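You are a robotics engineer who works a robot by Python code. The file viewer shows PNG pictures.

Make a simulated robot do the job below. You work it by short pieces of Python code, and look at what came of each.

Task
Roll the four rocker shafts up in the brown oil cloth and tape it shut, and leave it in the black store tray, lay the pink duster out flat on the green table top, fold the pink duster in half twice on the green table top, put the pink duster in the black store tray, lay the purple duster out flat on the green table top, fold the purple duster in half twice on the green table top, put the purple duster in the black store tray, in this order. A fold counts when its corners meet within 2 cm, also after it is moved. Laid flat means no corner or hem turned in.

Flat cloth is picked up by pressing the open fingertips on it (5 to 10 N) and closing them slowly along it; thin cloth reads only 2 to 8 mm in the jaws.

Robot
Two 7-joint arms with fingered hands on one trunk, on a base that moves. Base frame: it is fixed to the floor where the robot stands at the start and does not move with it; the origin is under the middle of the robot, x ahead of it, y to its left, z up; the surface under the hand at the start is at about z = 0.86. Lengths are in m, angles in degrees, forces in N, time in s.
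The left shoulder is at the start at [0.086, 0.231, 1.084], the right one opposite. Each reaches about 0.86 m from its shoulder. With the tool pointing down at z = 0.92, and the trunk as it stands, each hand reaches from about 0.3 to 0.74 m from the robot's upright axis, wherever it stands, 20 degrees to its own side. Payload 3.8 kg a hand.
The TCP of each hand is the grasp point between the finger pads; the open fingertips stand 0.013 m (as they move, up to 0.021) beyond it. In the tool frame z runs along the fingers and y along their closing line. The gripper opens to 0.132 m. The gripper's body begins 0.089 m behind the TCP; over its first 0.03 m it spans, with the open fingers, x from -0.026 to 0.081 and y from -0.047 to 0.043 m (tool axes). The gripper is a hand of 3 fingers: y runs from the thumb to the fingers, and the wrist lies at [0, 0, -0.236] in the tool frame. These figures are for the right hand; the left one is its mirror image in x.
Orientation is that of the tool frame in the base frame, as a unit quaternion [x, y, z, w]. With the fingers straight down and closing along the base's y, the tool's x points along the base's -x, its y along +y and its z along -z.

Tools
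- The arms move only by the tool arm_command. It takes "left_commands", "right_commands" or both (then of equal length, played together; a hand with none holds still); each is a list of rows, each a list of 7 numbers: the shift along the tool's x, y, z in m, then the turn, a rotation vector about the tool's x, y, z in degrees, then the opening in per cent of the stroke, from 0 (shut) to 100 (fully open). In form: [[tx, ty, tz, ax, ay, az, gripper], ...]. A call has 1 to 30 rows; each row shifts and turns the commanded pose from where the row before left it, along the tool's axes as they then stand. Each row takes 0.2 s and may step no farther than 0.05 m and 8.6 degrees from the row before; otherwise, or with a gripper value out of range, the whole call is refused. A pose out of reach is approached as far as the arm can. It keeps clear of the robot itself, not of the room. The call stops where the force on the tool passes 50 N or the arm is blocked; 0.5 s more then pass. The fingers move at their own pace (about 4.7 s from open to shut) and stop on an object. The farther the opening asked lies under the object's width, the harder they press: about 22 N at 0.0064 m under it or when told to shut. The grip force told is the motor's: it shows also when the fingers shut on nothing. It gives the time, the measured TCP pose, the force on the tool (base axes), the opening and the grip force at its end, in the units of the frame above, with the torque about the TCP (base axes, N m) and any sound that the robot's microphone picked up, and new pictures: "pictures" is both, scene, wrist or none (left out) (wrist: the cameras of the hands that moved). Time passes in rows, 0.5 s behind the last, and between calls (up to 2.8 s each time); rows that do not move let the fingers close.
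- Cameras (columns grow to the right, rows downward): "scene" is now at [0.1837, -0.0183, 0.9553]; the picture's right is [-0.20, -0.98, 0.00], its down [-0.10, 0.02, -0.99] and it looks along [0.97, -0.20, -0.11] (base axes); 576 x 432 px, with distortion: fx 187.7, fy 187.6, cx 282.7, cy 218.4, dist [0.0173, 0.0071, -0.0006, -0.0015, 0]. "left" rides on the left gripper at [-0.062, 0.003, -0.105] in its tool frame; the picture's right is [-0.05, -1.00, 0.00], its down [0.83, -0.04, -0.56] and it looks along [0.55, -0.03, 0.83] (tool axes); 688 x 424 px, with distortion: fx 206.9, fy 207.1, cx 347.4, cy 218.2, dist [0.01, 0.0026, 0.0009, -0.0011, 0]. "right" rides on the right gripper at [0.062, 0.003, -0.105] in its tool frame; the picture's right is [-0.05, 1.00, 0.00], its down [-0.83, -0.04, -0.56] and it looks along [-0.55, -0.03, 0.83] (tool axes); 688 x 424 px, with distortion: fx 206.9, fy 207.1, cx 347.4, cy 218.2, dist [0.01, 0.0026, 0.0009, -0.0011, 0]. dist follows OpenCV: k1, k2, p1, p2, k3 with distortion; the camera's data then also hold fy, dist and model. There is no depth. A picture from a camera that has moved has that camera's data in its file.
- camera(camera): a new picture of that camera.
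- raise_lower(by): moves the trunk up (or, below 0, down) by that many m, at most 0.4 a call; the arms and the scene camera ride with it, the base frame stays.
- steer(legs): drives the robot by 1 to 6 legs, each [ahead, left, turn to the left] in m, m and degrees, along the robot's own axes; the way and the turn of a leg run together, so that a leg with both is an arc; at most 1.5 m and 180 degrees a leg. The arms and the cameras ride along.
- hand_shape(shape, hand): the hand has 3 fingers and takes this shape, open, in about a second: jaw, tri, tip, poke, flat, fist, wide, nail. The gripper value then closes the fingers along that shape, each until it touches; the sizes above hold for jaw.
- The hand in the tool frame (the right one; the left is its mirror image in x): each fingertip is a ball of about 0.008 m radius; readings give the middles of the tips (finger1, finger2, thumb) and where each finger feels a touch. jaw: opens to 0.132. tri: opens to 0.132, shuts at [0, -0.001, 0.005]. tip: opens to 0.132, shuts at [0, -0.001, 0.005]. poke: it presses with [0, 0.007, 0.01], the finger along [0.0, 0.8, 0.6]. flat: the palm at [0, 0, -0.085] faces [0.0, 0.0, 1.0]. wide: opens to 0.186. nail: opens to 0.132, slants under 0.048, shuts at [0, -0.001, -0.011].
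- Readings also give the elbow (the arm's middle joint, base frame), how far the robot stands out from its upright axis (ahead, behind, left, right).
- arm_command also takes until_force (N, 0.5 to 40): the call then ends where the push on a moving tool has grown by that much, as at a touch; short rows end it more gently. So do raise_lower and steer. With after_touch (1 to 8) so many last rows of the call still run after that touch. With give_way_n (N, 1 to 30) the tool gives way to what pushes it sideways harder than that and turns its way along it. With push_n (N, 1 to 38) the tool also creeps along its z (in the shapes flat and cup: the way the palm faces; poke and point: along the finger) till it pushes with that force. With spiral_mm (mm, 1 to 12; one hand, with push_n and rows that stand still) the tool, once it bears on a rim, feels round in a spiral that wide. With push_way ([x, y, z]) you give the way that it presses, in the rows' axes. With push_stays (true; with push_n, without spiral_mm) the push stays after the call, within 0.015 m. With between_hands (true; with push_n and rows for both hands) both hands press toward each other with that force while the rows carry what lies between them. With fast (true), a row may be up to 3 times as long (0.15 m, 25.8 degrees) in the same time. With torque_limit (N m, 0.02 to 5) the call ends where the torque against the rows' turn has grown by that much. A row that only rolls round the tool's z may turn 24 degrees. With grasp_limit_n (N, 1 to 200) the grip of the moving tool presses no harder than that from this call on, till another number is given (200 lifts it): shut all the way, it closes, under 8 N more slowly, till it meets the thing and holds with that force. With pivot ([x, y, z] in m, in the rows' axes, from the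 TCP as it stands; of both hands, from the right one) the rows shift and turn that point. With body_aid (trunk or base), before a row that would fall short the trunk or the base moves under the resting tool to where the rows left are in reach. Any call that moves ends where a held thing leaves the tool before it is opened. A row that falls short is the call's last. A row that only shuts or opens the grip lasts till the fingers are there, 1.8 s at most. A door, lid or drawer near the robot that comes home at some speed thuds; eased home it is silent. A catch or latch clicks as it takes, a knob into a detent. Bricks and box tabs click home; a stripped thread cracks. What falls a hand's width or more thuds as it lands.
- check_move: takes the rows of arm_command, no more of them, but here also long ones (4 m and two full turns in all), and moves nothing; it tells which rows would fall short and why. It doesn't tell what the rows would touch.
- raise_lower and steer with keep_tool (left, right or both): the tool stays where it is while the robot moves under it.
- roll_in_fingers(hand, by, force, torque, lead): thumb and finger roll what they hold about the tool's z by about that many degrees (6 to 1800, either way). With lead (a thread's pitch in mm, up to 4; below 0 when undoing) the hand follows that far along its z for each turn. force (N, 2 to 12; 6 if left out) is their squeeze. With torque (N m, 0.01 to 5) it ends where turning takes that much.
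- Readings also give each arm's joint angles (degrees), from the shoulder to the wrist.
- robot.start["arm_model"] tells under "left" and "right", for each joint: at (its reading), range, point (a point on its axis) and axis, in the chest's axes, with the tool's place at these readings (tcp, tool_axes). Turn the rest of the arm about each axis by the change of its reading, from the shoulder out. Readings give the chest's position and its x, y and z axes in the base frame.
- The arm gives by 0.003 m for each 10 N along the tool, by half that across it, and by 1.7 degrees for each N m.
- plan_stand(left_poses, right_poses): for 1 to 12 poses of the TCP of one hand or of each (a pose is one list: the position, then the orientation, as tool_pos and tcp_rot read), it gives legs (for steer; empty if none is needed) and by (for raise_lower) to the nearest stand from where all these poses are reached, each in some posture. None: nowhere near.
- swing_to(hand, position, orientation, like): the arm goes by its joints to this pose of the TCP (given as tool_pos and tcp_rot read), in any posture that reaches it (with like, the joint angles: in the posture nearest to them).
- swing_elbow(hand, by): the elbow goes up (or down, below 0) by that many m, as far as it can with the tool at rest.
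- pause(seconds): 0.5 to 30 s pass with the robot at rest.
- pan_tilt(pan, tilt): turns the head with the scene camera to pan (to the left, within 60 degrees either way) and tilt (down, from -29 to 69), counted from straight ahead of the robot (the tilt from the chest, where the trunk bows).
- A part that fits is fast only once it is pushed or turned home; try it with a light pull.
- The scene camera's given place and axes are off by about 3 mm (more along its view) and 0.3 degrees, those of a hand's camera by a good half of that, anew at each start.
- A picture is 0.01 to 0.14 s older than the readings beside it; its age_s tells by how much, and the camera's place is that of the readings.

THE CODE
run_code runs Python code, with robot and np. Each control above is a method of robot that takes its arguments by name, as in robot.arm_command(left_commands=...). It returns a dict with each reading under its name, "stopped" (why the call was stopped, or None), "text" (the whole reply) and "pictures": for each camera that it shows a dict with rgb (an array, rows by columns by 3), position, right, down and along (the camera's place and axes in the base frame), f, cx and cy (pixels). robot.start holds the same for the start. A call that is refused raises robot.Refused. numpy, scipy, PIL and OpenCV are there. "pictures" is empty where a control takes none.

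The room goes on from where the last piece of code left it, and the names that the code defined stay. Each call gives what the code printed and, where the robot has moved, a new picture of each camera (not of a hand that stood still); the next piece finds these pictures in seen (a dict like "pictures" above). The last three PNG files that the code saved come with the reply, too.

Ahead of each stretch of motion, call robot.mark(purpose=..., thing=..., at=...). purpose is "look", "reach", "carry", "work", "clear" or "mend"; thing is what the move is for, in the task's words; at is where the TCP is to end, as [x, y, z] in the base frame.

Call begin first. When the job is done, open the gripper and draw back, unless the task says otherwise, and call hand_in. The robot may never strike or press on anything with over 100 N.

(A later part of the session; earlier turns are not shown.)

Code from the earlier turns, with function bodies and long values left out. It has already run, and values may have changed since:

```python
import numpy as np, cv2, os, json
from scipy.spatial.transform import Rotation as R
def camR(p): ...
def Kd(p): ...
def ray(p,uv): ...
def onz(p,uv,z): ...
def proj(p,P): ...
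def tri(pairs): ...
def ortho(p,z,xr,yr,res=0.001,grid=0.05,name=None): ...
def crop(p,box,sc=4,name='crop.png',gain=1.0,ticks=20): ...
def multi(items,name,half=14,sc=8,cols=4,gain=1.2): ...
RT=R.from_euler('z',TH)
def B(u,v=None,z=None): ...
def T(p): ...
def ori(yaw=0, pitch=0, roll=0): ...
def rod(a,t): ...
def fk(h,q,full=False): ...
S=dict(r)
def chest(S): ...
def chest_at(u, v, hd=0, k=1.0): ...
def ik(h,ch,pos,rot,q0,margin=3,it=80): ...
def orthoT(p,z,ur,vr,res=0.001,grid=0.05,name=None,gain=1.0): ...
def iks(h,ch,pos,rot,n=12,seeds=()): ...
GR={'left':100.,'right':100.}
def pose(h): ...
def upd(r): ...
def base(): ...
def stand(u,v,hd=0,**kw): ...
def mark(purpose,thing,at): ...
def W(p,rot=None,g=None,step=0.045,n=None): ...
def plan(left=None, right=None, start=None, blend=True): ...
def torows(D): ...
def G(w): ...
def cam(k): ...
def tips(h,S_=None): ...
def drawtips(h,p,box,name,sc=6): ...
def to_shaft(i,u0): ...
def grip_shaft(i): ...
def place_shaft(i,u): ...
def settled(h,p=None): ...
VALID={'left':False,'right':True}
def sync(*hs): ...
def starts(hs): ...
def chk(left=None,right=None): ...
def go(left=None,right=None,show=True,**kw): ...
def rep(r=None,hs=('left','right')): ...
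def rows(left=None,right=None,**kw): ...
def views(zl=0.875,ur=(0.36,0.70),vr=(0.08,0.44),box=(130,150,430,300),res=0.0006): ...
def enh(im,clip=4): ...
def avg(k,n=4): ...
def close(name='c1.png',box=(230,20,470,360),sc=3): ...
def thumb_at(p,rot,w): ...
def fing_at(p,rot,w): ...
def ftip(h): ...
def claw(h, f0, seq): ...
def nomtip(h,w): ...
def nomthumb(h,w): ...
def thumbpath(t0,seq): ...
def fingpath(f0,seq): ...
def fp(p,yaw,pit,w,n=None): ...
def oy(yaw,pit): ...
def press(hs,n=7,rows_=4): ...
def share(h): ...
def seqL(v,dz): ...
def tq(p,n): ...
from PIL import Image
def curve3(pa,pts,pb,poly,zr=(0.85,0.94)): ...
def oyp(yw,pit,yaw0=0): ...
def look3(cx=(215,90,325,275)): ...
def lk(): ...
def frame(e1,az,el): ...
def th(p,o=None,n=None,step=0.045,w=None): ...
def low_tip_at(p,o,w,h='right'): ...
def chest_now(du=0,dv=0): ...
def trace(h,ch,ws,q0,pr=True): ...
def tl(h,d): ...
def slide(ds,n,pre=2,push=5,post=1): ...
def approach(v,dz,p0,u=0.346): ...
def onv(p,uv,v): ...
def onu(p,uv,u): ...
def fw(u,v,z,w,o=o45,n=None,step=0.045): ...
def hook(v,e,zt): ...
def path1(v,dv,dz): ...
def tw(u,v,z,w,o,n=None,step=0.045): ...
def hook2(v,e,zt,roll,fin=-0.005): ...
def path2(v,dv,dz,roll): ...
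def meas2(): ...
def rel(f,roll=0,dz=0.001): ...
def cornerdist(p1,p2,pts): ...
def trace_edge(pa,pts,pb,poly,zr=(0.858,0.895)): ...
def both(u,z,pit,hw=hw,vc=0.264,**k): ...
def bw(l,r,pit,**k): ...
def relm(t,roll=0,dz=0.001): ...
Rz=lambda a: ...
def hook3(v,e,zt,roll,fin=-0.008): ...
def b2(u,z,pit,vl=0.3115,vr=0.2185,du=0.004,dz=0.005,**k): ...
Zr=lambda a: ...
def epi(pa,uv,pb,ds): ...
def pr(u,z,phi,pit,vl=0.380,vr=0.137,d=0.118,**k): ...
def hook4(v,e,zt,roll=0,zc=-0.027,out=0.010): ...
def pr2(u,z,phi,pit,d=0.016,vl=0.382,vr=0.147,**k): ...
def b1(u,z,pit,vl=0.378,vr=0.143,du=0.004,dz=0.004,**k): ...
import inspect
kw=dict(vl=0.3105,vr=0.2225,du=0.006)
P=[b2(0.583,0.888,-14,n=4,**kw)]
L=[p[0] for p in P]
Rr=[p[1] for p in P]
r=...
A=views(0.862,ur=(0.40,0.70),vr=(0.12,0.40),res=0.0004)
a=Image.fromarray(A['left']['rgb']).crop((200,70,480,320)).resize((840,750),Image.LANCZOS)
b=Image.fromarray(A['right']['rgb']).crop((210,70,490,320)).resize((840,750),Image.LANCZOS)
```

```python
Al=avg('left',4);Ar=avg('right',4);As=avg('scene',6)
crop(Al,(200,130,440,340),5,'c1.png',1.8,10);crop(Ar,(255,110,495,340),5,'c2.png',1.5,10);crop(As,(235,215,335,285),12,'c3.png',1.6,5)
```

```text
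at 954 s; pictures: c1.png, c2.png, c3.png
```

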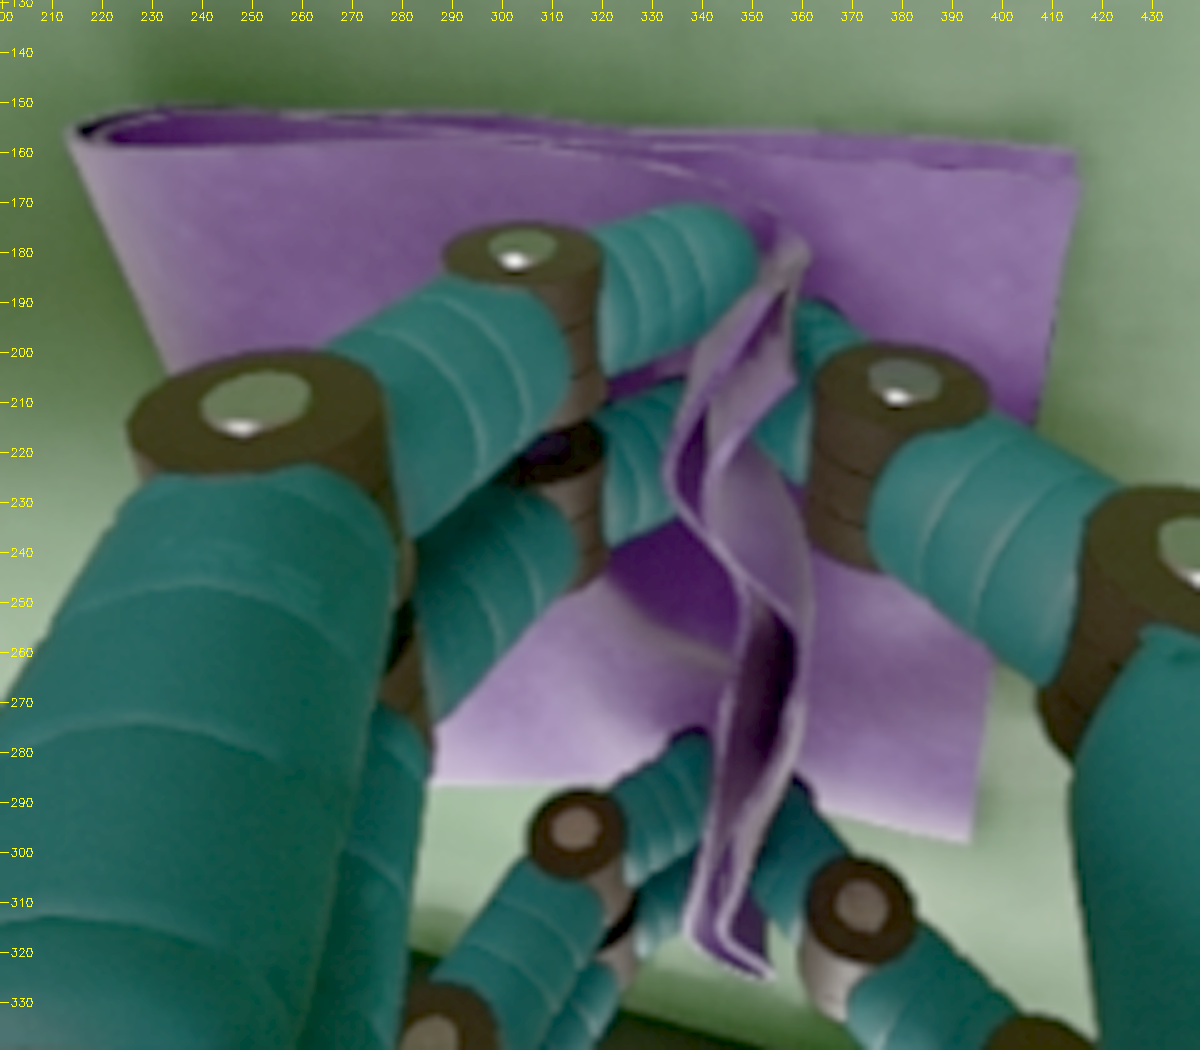

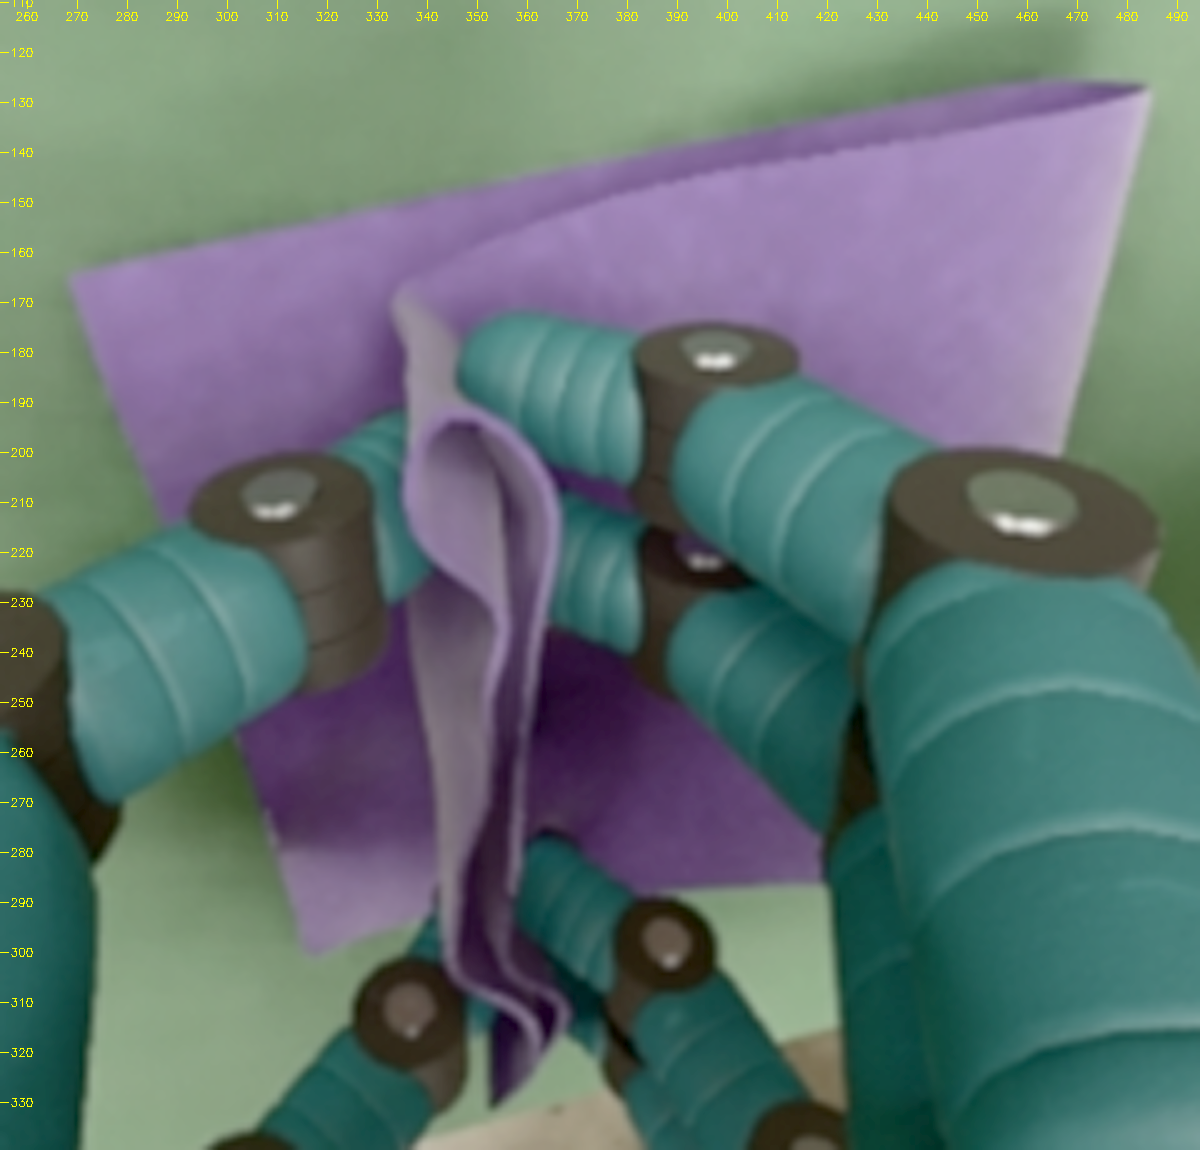

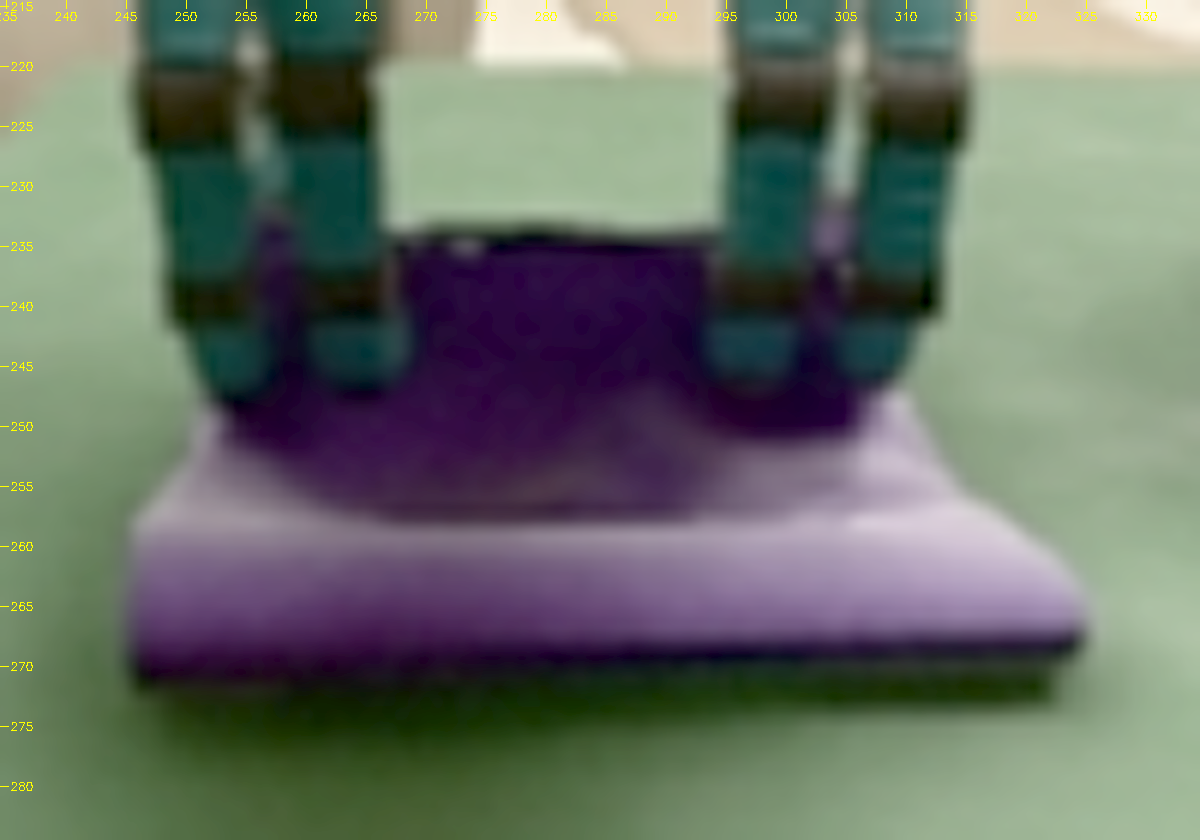

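```python
for nm,prs in dict(rt=[(Ar,(347,193)),(Al,(353,324))],lt=[(Al,(358,205)),(Ar,(353,330))],farL=[(Al,(415,161)),(Ar,(316,300))],farR=[(Al,(393,298)),(Ar,(268,165))],
   crL=[(Al,(213,156)),(As,(245.5,266))],crR=[(Ar,(484,127)),(As,(325,265.5))]).items():
    X,e=tri(prs);print(nm,T(X).round(4),e)
print(T(Al['position']),T(Ar['position']),T(As['position']))
print(T(tips('left')).round(4),T(tips('right')).round(4))
```

```text
rt [0.587  0.2063 0.8994] [0.0019, 0.0019]
lt [0.5869 0.3278 0.9085] [0.0003, 0.0003]
farL [0.6114 0.3357 0.8684] [0.002, 0.002]
farR [0.6216 0.2006 0.8627] [0.0019, 0.0019]
crL [0.4818 0.3264 0.8746] [0.0019, 0.0019]
crR [0.4873 0.1903 0.872 ] [0.0004, 0.0004]
[0.59901952 0.3769012  0.9836    ] [0.60505463 0.15503507 0.9876    ] [0.18143352 0.26504033 1.0214    ]
[[0.5671 0.3217 0.8794]
 [0.5683 0.2979 0.8797]
 [0.5796 0.3094 0.8773]] [[0.5736 0.2113 0.8865]
 [0.5724 0.236  0.8879]
 [0.5871 0.2236 0.886 ]]
at 954 s; pictures: none, as the robot has not moved
```

```python
mark('clear','purple duster, second fold',(0.59,0.265,0.885))
fl=ftip('left')[0]+[0.002,0,0];fr=ftip('right')[0]+[0.003,0,-0.003]
L=rel(fl,-3);Rr=rel(fr,3)
if chk(L,Rr): r=go(L,Rr)
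A=views(0.864,ur=(0.40,0.70),vr=(0.12,0.40),res=0.0004)
a=Image.fromarray(A['left']['rgb']).crop((170,70,450,320)).resize((840,750),Image.LANCZOS)
b=Image.fromarray(A['right']['rgb']).crop((240,70,520,320)).resize((840,750),Image.LANCZOS)
Image.fromarray(np.hstack([np.array(a),np.array(b)])).save('w.png')
print(ftip('left'),ftip('right'))
```

```text
9 ['every row is in reach']
t 956.5 stopped: None
 left: T[0.5974 0.3101 0.8855] z[-0.03 -0.05 -1.  ] y[-1.    0.    0.03] F[-0.  -0.4 -0.3] w0.0459 gf0.1 q[117, 30, -102, 54, -62, 75, 42]
 right: T[0.6044 0.2238 0.8896] z[-0.04  0.05 -1.  ] y[-1.   -0.    0.04] F[ 0.1 -0.4 -0.1] w0.0459 gf0.0 q[116, 28, -99, 49, 116, -78, -140]
  > stops so far: 1
(array([0.56667706, 0.30980869, 0.88165272]), array([0.62934182, 0.30982552, 0.88101963])) (array([0.5739893 , 0.22375731, 0.88631988]), array([0.63616865, 0.22405481, 0.8846318 ]))
at 957 s; pictures: scene, right, left, o.png, c3.png, w.png
```

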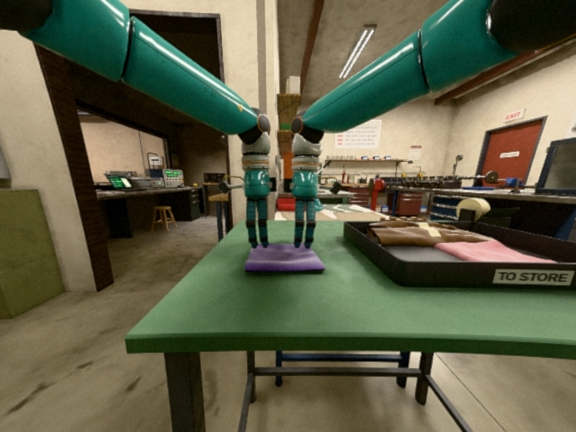

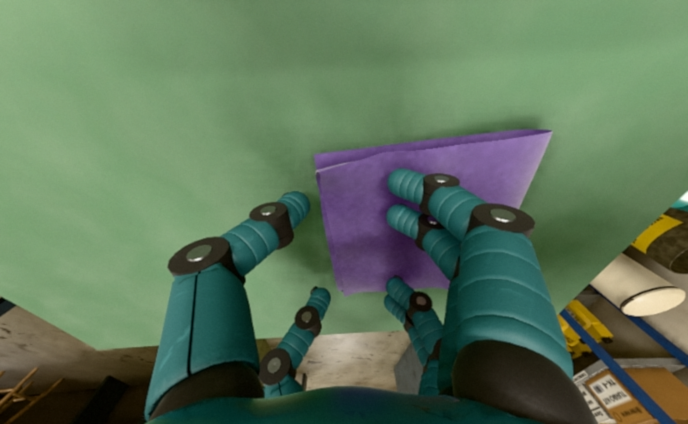

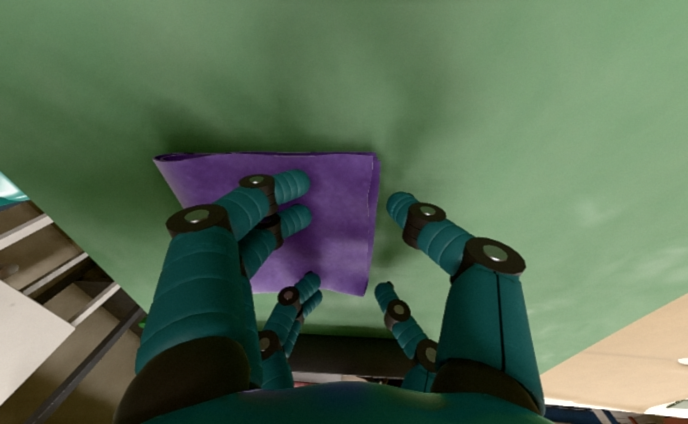

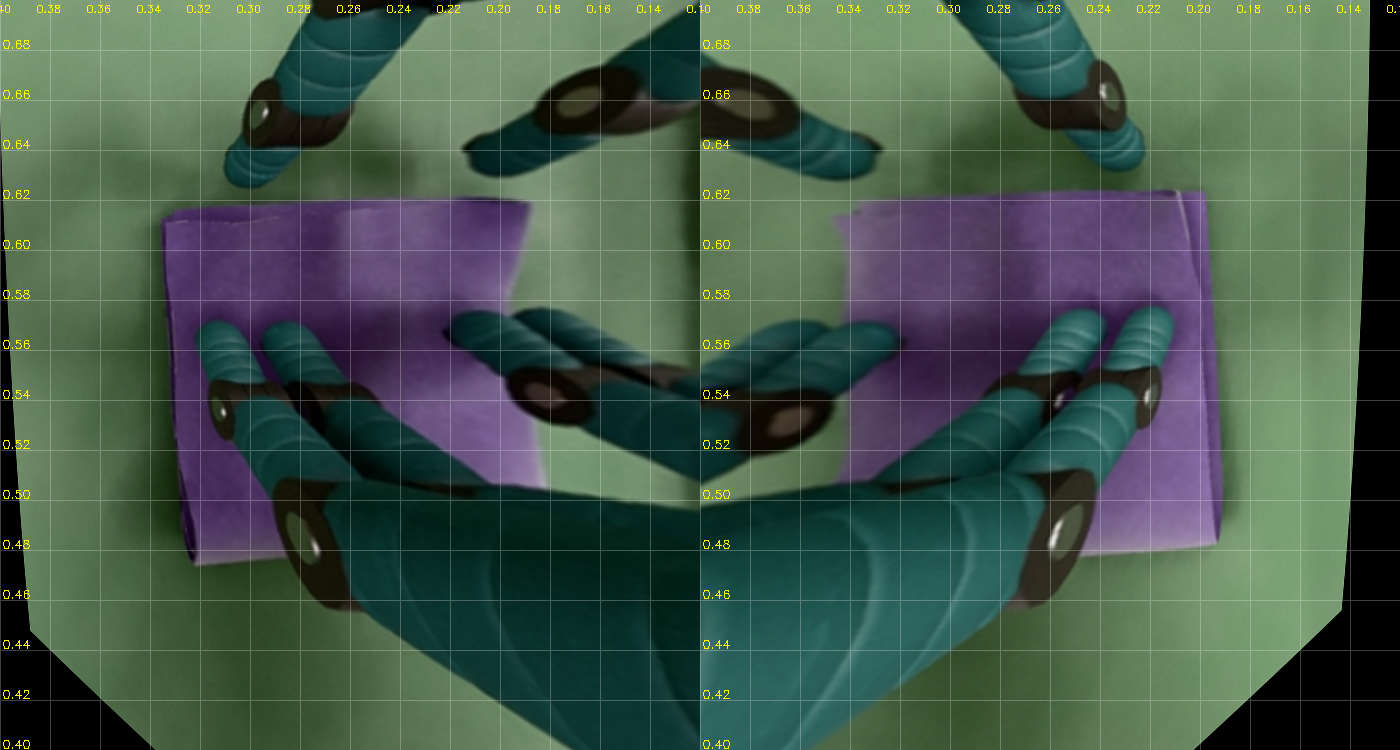

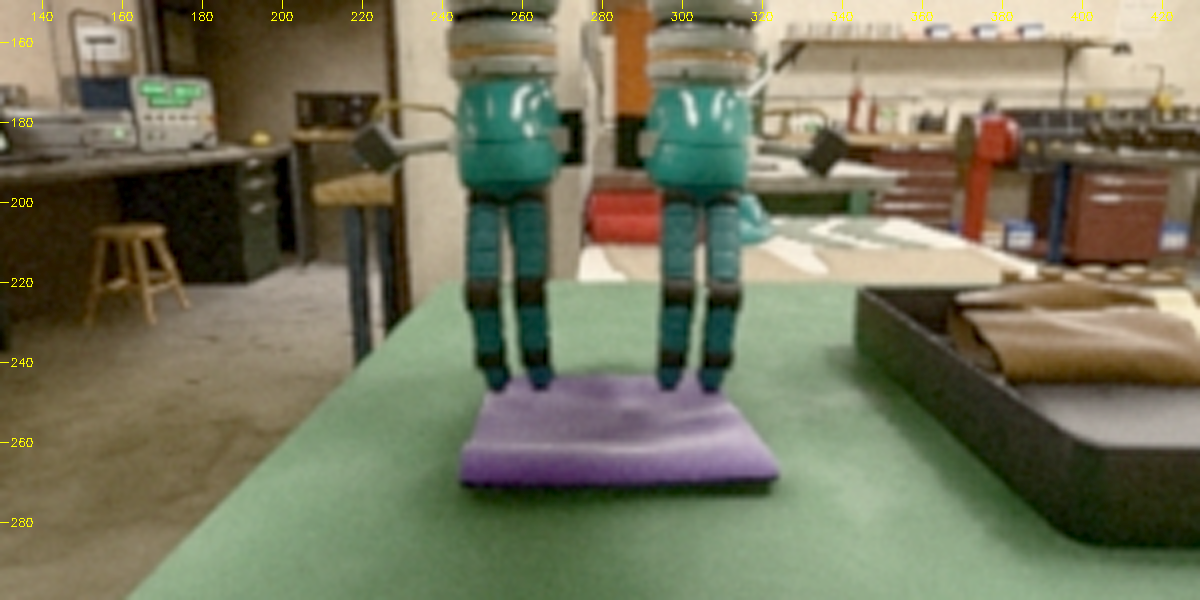

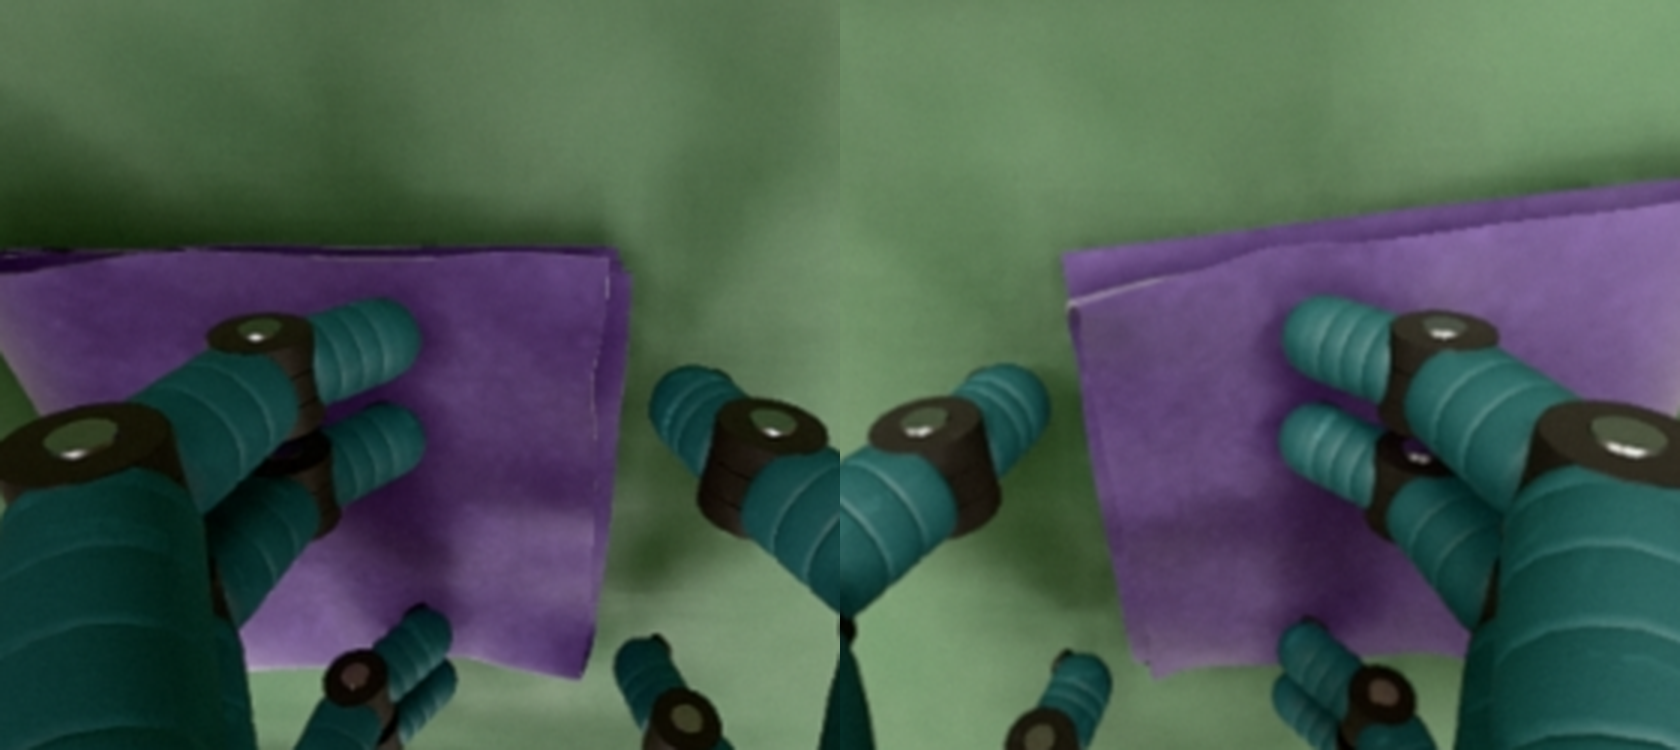

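```python
rimv=0.087
path=[(0.125,0.995,30),(rimv-0.005,0.985,35),(rimv-0.045,0.962,40),(rimv-0.082,0.935,45),(rimv-0.112,0.915,45),(-0.047,0.897,45)]
ps=[[*B(0.535,v,z),*oy(90,p).as_quat()] for v,z,p in path]
ps=[[float(x) for x in p] for p in ps]
for h in('left','right'):
    try:
        r=robot.plan_stand(**{h+'_poses':ps});print(h,{k:r[k] for k in r if k in('legs','by')},r['text'][:400])
    except Exception as e: print(h,e)
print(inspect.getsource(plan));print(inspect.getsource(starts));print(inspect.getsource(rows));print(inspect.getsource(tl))
print([k for k in S.keys()])
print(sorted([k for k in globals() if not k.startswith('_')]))
```

```text
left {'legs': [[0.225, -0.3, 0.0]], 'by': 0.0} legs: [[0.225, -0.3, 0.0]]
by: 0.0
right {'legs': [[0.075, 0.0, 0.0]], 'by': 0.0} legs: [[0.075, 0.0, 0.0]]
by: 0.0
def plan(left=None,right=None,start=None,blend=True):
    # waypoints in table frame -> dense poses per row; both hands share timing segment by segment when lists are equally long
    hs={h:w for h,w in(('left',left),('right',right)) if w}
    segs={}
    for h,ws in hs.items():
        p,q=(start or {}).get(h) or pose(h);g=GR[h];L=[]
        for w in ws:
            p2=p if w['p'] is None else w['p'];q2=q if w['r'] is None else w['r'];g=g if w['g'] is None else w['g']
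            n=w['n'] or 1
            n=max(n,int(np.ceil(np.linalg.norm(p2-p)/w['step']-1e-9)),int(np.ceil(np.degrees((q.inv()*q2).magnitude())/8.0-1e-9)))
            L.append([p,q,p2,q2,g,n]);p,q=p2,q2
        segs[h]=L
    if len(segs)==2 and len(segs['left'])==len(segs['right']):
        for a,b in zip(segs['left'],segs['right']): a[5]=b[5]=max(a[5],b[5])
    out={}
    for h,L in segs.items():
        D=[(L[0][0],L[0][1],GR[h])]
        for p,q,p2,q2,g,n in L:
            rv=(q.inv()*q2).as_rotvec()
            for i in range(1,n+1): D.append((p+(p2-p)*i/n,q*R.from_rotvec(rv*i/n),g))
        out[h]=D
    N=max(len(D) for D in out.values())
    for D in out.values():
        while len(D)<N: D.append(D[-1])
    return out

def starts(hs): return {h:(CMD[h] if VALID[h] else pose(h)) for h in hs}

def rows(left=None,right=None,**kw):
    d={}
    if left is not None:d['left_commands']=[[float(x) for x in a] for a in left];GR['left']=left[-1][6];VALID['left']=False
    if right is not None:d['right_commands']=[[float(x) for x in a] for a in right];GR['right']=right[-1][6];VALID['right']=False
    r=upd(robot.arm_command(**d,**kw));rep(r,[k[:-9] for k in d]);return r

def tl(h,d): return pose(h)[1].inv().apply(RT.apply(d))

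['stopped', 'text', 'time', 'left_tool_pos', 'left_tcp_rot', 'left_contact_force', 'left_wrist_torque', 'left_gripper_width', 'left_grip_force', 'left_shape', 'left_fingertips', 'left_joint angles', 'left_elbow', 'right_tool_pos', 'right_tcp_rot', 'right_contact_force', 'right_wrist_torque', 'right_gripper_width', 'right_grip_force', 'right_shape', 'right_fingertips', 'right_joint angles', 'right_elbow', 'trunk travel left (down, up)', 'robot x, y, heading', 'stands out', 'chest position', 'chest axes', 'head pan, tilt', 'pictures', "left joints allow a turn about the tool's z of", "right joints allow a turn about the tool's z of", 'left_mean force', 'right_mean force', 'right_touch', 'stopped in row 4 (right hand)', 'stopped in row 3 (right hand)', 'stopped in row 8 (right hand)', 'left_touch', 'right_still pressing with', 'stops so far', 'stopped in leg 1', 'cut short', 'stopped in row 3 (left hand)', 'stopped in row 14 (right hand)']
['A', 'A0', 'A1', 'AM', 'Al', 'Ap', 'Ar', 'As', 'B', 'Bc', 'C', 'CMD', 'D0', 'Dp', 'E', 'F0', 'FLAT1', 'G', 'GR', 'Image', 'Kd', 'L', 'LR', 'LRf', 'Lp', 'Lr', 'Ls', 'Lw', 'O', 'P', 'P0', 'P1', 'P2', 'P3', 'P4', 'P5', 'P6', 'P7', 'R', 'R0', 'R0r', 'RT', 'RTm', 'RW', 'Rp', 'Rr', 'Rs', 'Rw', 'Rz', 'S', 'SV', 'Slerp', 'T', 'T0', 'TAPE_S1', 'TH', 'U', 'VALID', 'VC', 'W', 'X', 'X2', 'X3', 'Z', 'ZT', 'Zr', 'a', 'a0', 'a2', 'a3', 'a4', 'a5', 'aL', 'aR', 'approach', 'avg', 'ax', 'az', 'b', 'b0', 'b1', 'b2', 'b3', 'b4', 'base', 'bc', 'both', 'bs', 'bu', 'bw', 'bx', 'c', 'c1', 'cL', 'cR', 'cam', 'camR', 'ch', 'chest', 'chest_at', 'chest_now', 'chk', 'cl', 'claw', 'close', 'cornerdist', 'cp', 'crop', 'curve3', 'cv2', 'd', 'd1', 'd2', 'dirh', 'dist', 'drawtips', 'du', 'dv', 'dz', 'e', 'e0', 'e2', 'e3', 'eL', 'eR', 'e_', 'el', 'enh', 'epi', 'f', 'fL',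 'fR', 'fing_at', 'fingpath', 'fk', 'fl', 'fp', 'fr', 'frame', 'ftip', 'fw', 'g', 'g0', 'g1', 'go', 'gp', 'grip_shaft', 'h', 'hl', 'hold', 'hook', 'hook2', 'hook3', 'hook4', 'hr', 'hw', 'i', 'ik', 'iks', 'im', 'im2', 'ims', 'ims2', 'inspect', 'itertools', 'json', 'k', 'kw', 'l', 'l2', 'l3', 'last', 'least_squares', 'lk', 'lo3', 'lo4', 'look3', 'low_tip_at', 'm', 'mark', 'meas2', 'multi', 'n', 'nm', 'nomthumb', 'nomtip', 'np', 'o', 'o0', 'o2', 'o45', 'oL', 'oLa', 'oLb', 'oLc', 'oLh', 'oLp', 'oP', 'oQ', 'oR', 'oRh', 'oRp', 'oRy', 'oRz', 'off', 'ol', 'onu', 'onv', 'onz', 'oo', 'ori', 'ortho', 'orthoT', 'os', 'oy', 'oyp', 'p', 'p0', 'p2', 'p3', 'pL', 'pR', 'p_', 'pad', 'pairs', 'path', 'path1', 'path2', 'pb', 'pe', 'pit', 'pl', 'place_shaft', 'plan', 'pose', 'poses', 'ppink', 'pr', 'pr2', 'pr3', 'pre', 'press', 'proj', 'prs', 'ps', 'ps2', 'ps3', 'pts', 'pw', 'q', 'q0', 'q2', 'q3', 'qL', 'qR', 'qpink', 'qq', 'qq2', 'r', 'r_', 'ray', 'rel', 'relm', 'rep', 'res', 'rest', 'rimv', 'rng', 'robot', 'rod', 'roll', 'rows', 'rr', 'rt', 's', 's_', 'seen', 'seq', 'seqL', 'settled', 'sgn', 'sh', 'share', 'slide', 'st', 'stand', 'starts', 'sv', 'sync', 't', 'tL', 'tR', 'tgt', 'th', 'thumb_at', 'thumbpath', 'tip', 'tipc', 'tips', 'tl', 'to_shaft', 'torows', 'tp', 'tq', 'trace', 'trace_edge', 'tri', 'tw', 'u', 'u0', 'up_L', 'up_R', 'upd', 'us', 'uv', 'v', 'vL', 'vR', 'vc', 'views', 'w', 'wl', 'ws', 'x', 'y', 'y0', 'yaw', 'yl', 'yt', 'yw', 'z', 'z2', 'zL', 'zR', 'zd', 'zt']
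at 957 s; pictures: scene
```

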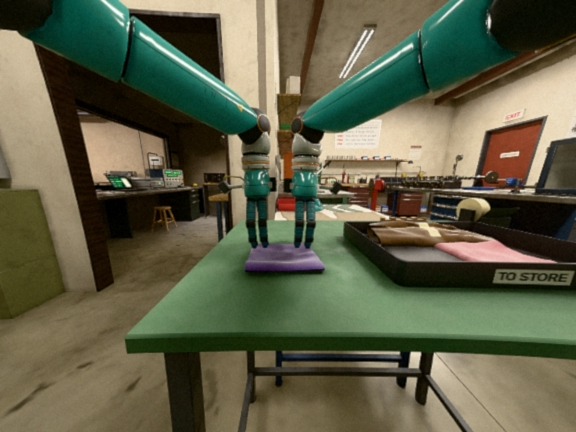

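```python
print([ (j['at'],j['range']) for j in robot.start['arm_model']['right']['joints']] if 'joints' in robot.start['arm_model']['right'] else robot.start['arm_model']['right'])
print(S['stands out'],S['trunk travel left (down, up)'])
b0_=base()[0]
def longrows(h,poses_):
    p,q=pose(h);out=[]
    for p2,q2 in poses_:
        p2=np.array(p2,float)
        out.append([*map(float,q.inv().apply(RT.apply(p2-p))),*map(float,np.degrees((q.inv()*q2).as_rotvec())),30.]);p,q=p2,q2
    return out
def rb(p,b): return np.array(p,float)-[b[0]-b0_[0],b[1]-b0_[1],0]
def dry(h,seq_):
    t=robot.check_move(**{h+'_commands':longrows(h,seq_)})['text']
    return [l for l in t.split('\n') if 'fingertips at' not in l]
for h,bh,bts in(('right',(-0.118,0.33),[(0.02,0.16),(0.02,0.1),(0.02,0.05),(0.02,0.2)]),('left',(-0.118,0.2),[(0.02,0.1),(0.02,-0.05)])):
    for bt in bts:
        sq=[((0.545,0.262,0.88),ori(90,0)),((0.39,0.262,0.875),ori(90,0)),(rb((0.36,0.262,0.92),bh),ori(90,20)),(rb((0.335,0.262,0.86),bh),ori(90,45)),(rb((0.37,0.262,1.05),bh),ori(90,30)),
            (rb((0.5,0.16,1.05),bt),oy(45,30)),(rb((0.535,0.125,1.04),bt),oy(90,30))]+[(rb((0.535,v,z),bt),oy(90,p)) for v,z,p in path]
        print(h,bt,dry(h,sq))
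```

```text
{'at': [153.98, 76.82, -88.56, 110.31, 128.11, -99.34, -22.37], 'range': [[-66.0, 170.0], [-23.0, 147.0], [-147.0, 147.0], [2.0, 144.0], [-164.0, 164.0], [-115.0, 115.0], [-172.0, 172.0]], 'point': [[0.02, -0.1739, 0.0], [0.029, -0.2315, 0.037], [0.0504, -0.2982, 0.1036], [0.111, -0.4328, 0.2769], [0.1452, -0.3579, 0.3332], [0.1972, -0.1737, 0.399], [0.2226, -0.1733, 0.3502]], 'axis': [[0.0, -0.9553, 0.2955], [0.8986, -0.1296, -0.4191], [0.2218, -0.6901, 0.689], [-0.9079, 0.1117, 0.4041], [0.2568, 0.9101, 0.3252], [0.8211, -0.3829, 0.4233], [0.4614, 0.0085, -0.8872]], 'slides': [False, False, False, False, False, False, False], 'tcp': [0.3062, -0.1717, 0.1893], 'tool_axes': [[-0.8872, 0.0025, -0.4614], [-0.0017, 1.0, 0.0087], [0.4614, 0.0085, -0.8872]], 'ax': [array([ 0.        , -0.95533901,  0.29551207]), array([ 0.89863463, -0.12960499, -0.41911615]), array([ 0.2217829 , -0.69004678,  0.68894687]), array([-0.90787453,  0.11169687,  0.40408866]), array([0.25680215, 0.9101076 , 0.32520272]), array([ 0.82109979, -0.3828999 ,  0.42329989]), array([ 0.46138015,  0.00849963, -0.88716183])]}
[0.69, 0.28, 0.32, 0.31] [-0.427, 0.055]
right (0.02, 0.16) ['right hand would fall short: row 7, 8, 9, 10, 11, 12, 13 (row 7: joint 7 at its end (1 is at the shoulder); short by 0.026 m and 23.0 degrees; another posture of the arm reaches the last pose; with body_aid the robot looks for a place from which the rows are in reach)']
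right (0.02, 0.1) ['right hand would fall short: row 7, 8, 9, 10, 11, 12, 13 (row 7: joint 7 at its end (1 is at the shoulder); short by 0.023 m and 21.0 degrees; another posture of the arm reaches the last pose; with body_aid the robot looks for a place from which the rows are in reach)']
right (0.02, 0.05) ['right hand would fall short: row 7, 8, 9, 10, 11, 12, 13 (row 7: joint 7 at its end (1 is at the shoulder); short by 0.02 m and 18.0 degrees; another posture of the arm reaches the last pose; with body_aid the robot looks for a place from which the rows are in reach)']
right (0.02, 0.2) ['right hand would fall short: row 7, 8, 9, 10, 11, 12, 13 (row 7: joint 7 at its end (1 is at the shoulder); short by 0.028 m and 25.0 degrees; another posture of the arm reaches the last pose; with body_aid the robot looks for a place from which the rows are in reach)']
left (0.02, 0.1) ['left hand would fall short: row 8, 9, 10, 11, 12, 13 (row 8: the arm would meet the other arm; short by 0.014 m and 0.0 degrees; no clear posture reaches the last pose from here; it does with the base 0.0 m ahead and -0.2 to the left; with body_aid the robot looks for a place from which the rows are in reach)']
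left (0.02, -0.05) ['left hand would fall short: row 11, 12, 13 (row 11: the arm would meet the other arm; short by 0.047 m and 5.0 degrees; another posture of the arm reaches the last pose; with body_aid the robot looks for a place from which the rows are in reach)']
at 957 s; pictures: scene
```

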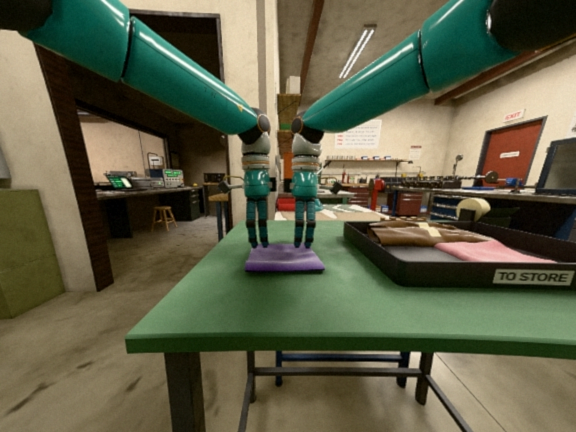

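```python
def dry2(sl,sr):
    a=longrows('left',sl);b=longrows('right',sr)
    while len(b)<len(a): b.append([0,0,0,0,0,0,30.])
    t=robot.check_move(left_commands=a,right_commands=b)['text']
    return [l for l in t.split('\n') if 'fingertips at' not in l]
parkR=[((0.56,0.10,1.02),ori(90,15)),((0.45,-0.15,1.08),ori(90,30))]
bh=(-0.118,0.18)
for bt in [(0.02,0.16),(0.02,0.1),(0.02,0.05),(0.02,0.0),(0.02,-0.05),(0.05,0.1),(0.05,0.0)]:
    sq=[((0.58,0.3,0.93),ori(90,0)),((0.545,0.262,0.88),ori(90,0)),((0.39,0.262,0.875),ori(90,0)),(rb((0.36,0.262,0.92),bh),ori(90,20)),(rb((0.335,0.262,0.86),bh),ori(90,45)),(rb((0.37,0.262,1.05),bh),ori(90,30)),
            (rb((0.5,0.16,1.05),bt),oy(45,30)),(rb((0.535,0.125,1.04),bt),oy(90,30))]+[(rb((0.535,v,z),bt),oy(90,p)) for v,z,p in path]
    print(bt,dry2(sq,parkR))
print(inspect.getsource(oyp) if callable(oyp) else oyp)
for nm in('ppink','qpink','oRy','oRz','oRp','oLp','oP','oQ'):
    x=globals()[nm]
    if isinstance(x,R): print(nm,(RT.inv()*x).as_matrix().T.round(2).tolist())
    else: print(nm,str(x)[:200])
```

```text
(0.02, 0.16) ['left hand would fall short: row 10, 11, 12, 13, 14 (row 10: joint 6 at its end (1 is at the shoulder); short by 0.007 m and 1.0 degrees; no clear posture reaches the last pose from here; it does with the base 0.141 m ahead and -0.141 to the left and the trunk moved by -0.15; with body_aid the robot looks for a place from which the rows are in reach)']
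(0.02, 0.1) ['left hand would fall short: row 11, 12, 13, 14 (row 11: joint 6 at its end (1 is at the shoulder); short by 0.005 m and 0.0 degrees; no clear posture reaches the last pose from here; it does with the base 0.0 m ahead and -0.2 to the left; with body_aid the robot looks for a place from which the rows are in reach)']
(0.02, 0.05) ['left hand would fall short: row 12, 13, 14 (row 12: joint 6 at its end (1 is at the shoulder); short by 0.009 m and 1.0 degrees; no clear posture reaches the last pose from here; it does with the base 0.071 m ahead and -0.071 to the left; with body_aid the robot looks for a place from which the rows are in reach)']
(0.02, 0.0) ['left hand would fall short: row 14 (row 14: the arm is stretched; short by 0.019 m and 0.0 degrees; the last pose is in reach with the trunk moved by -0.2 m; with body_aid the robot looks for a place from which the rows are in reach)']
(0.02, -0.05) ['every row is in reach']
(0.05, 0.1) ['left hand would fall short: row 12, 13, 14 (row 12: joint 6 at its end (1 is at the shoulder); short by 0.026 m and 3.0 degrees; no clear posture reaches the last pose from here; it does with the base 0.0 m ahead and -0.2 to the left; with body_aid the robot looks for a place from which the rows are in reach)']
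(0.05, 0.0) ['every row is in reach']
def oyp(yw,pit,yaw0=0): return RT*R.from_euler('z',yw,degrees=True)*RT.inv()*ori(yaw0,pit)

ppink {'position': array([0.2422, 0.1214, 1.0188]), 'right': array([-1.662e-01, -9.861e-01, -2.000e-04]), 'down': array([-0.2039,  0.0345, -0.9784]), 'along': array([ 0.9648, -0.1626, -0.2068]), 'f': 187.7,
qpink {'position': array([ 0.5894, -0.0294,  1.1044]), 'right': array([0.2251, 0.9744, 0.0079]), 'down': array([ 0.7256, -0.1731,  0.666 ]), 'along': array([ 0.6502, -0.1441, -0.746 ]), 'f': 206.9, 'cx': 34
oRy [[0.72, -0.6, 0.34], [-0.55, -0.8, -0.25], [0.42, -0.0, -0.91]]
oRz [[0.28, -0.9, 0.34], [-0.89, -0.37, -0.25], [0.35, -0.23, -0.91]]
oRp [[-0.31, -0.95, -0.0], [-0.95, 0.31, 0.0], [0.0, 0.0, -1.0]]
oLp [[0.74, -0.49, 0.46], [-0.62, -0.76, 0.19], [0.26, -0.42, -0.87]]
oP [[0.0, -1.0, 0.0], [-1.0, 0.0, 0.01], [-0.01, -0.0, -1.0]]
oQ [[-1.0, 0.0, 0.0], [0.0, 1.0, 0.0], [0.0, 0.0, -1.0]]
at 957 s; pictures: scene
```

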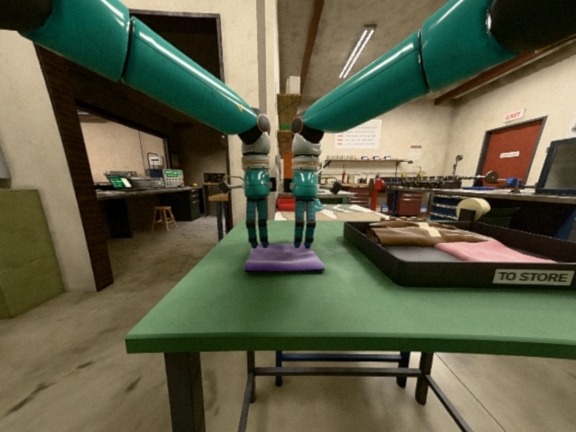

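```python
mark('clear','folded purple duster',(0.565,0.275,0.95))
L=[W((0.595,0.310,0.925),ori(90,0,-3),n=2),W((0.58,0.300,0.955),oy(1,0),G(0.036),n=4),W((0.555,0.266,0.945),oy(3.5,0),G(0.036),n=8)]
Rr=[W((0.600,0.220,0.93),ori(90,0,3),n=2),W((0.56,0.10,1.02),ori(90,15),G(0.06),n=4),W((0.45,-0.15,1.08),ori(90,30),G(0.06),n=8)]
if chk(L,Rr): r=go(L,Rr)
Al=avg('left',3)
orthoT(Al,0.866,(0.42,0.68),(0.14,0.40),0.0003,0.02,'o.png',1.3)
crop(cam('scene'),(200,200,380,300),6,'c3.png',1.4,10)
```

```text
14 ['every row is in reach']
t 959.8 stopped: None
 left: T[0.5528 0.2655 0.9453] z[ 0. -0. -1.] y[-1.   -0.06 -0.  ] F[ 0.3 -0.4  0. ] w0.0366 gf0.0 q[126, 31, -102, 66, -63, 76, 58]
 right: T[ 0.4498 -0.1496  1.0809] z[ 0.5   0.01 -0.87] y[-0.87 -0.01 -0.5 ] F[ 0.2 -0.6 -0.2] w0.0596 gf0.0 q[134, 116, -97, 120, 95, -73, -148]
  > stops so far: 1
at 960 s; pictures: scene, right, left, o.png, c3.png
```

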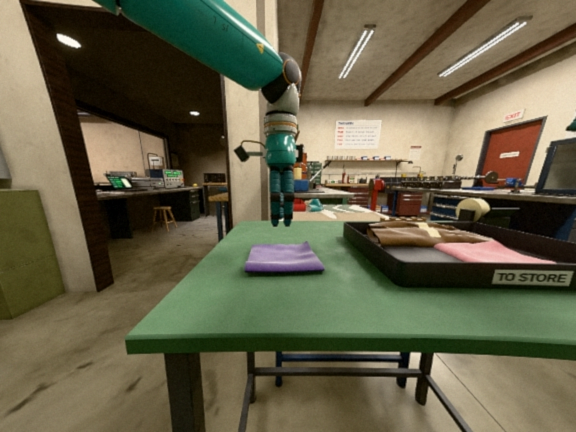

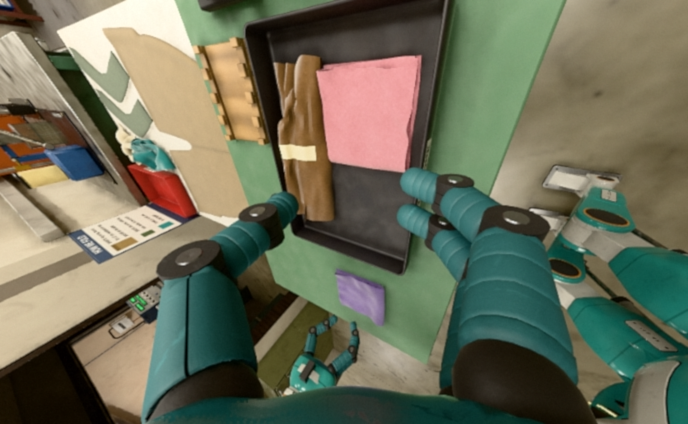

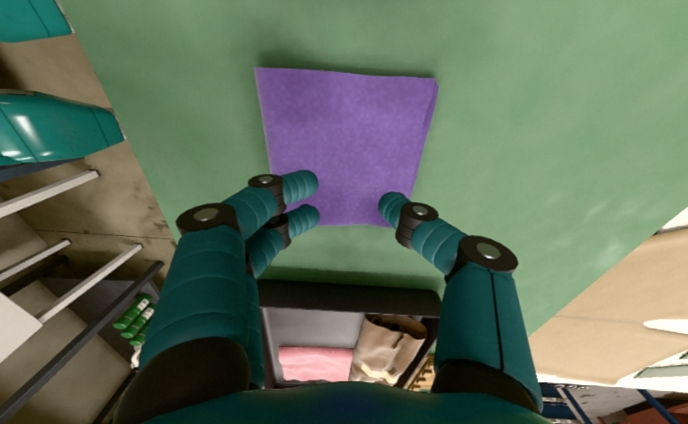

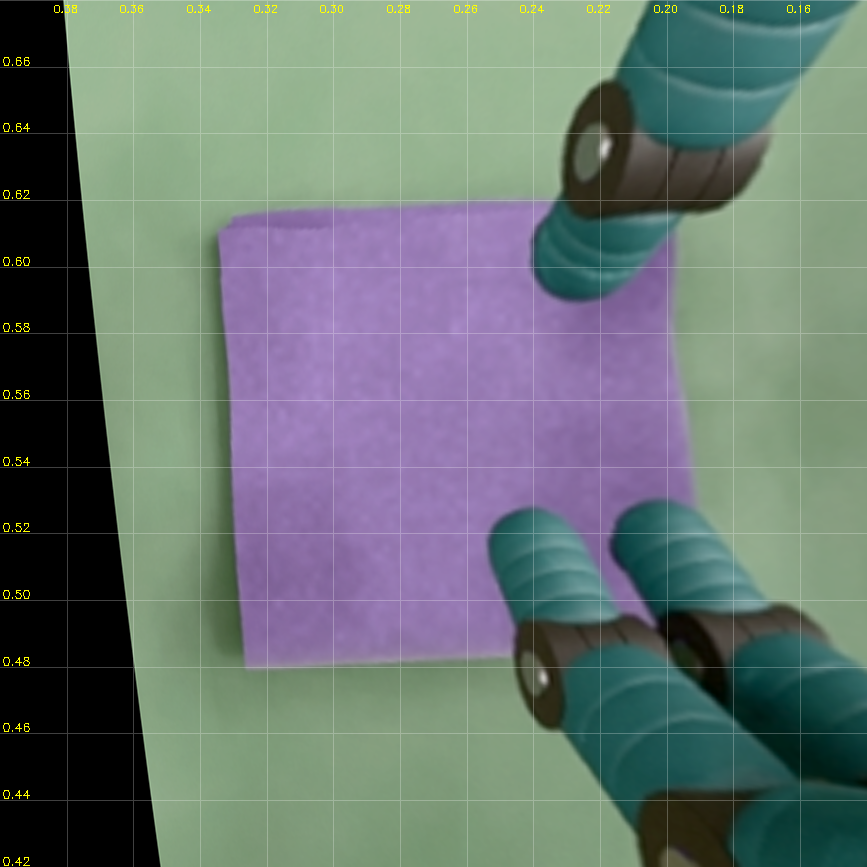

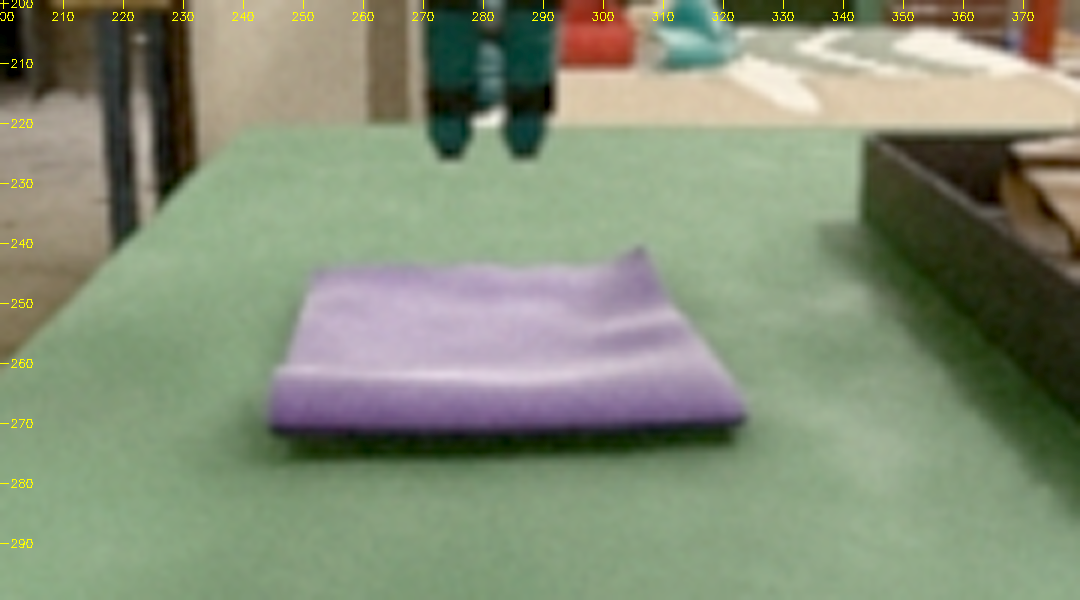

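```python
mark('reach','folded purple duster',(0.548,0.262,0.878))
r=go([W((0.549,0.262,0.900),oy(3.3,0),n=2),W((0.548,0.262,0.883),oy(3.3,0),n=2)])
mark('work','slide the folded purple duster to the table edge',(0.392,0.262,0.874))
n=14;q=pose('left')[1];g=GR['left'];rw=[[0,0,0,0,0,0,g]]*4
for i in range(n):
    d=q.inv().apply(RT.apply([-0.125/n,0,0]));rw.append([d[0],d[1],0,0,0,3.3/n,g]);q=q*R.from_euler('z',3.3/n,degrees=True)
rw.append([0,0,0,0,0,0,g])
r=rows(left=rw,push_n=4)
Al=avg('left',3)
orthoT(Al,0.866,(0.30,0.56),(0.14,0.40),0.0003,0.02,'o.png',1.3)
crop(cam('scene'),(190,230,390,370),6,'c3.png',1.4,10);print(ftip('left'))
```

```text
t 960.9 stopped: None
 left: T[0.5463 0.2616 0.8831] z[ 0. -0. -1.] y[-1.   -0.06 -0.  ] F[ 0.3 -0.2 -0.4] w0.037 gf0.2 q[122, 29, -105, 68, -64, 69, 61]
  > stops so far: 1
t 965.1 stopped: None
 left: T[0.4216 0.2621 0.8732] z[ 0. -0. -1.] y[-1.  0. -0.] F[ 1.5 -1.   4. ] w0.0377 gf0.1 q[128, 36, -108, 101, -72, 60, 82]
  > stops so far: 1
(array([0.39496837, 0.26177804, 0.86789436]), array([0.45021794, 0.2622792 , 0.86980644]))
at 965 s; pictures: scene, left, o.png, c3.png
```

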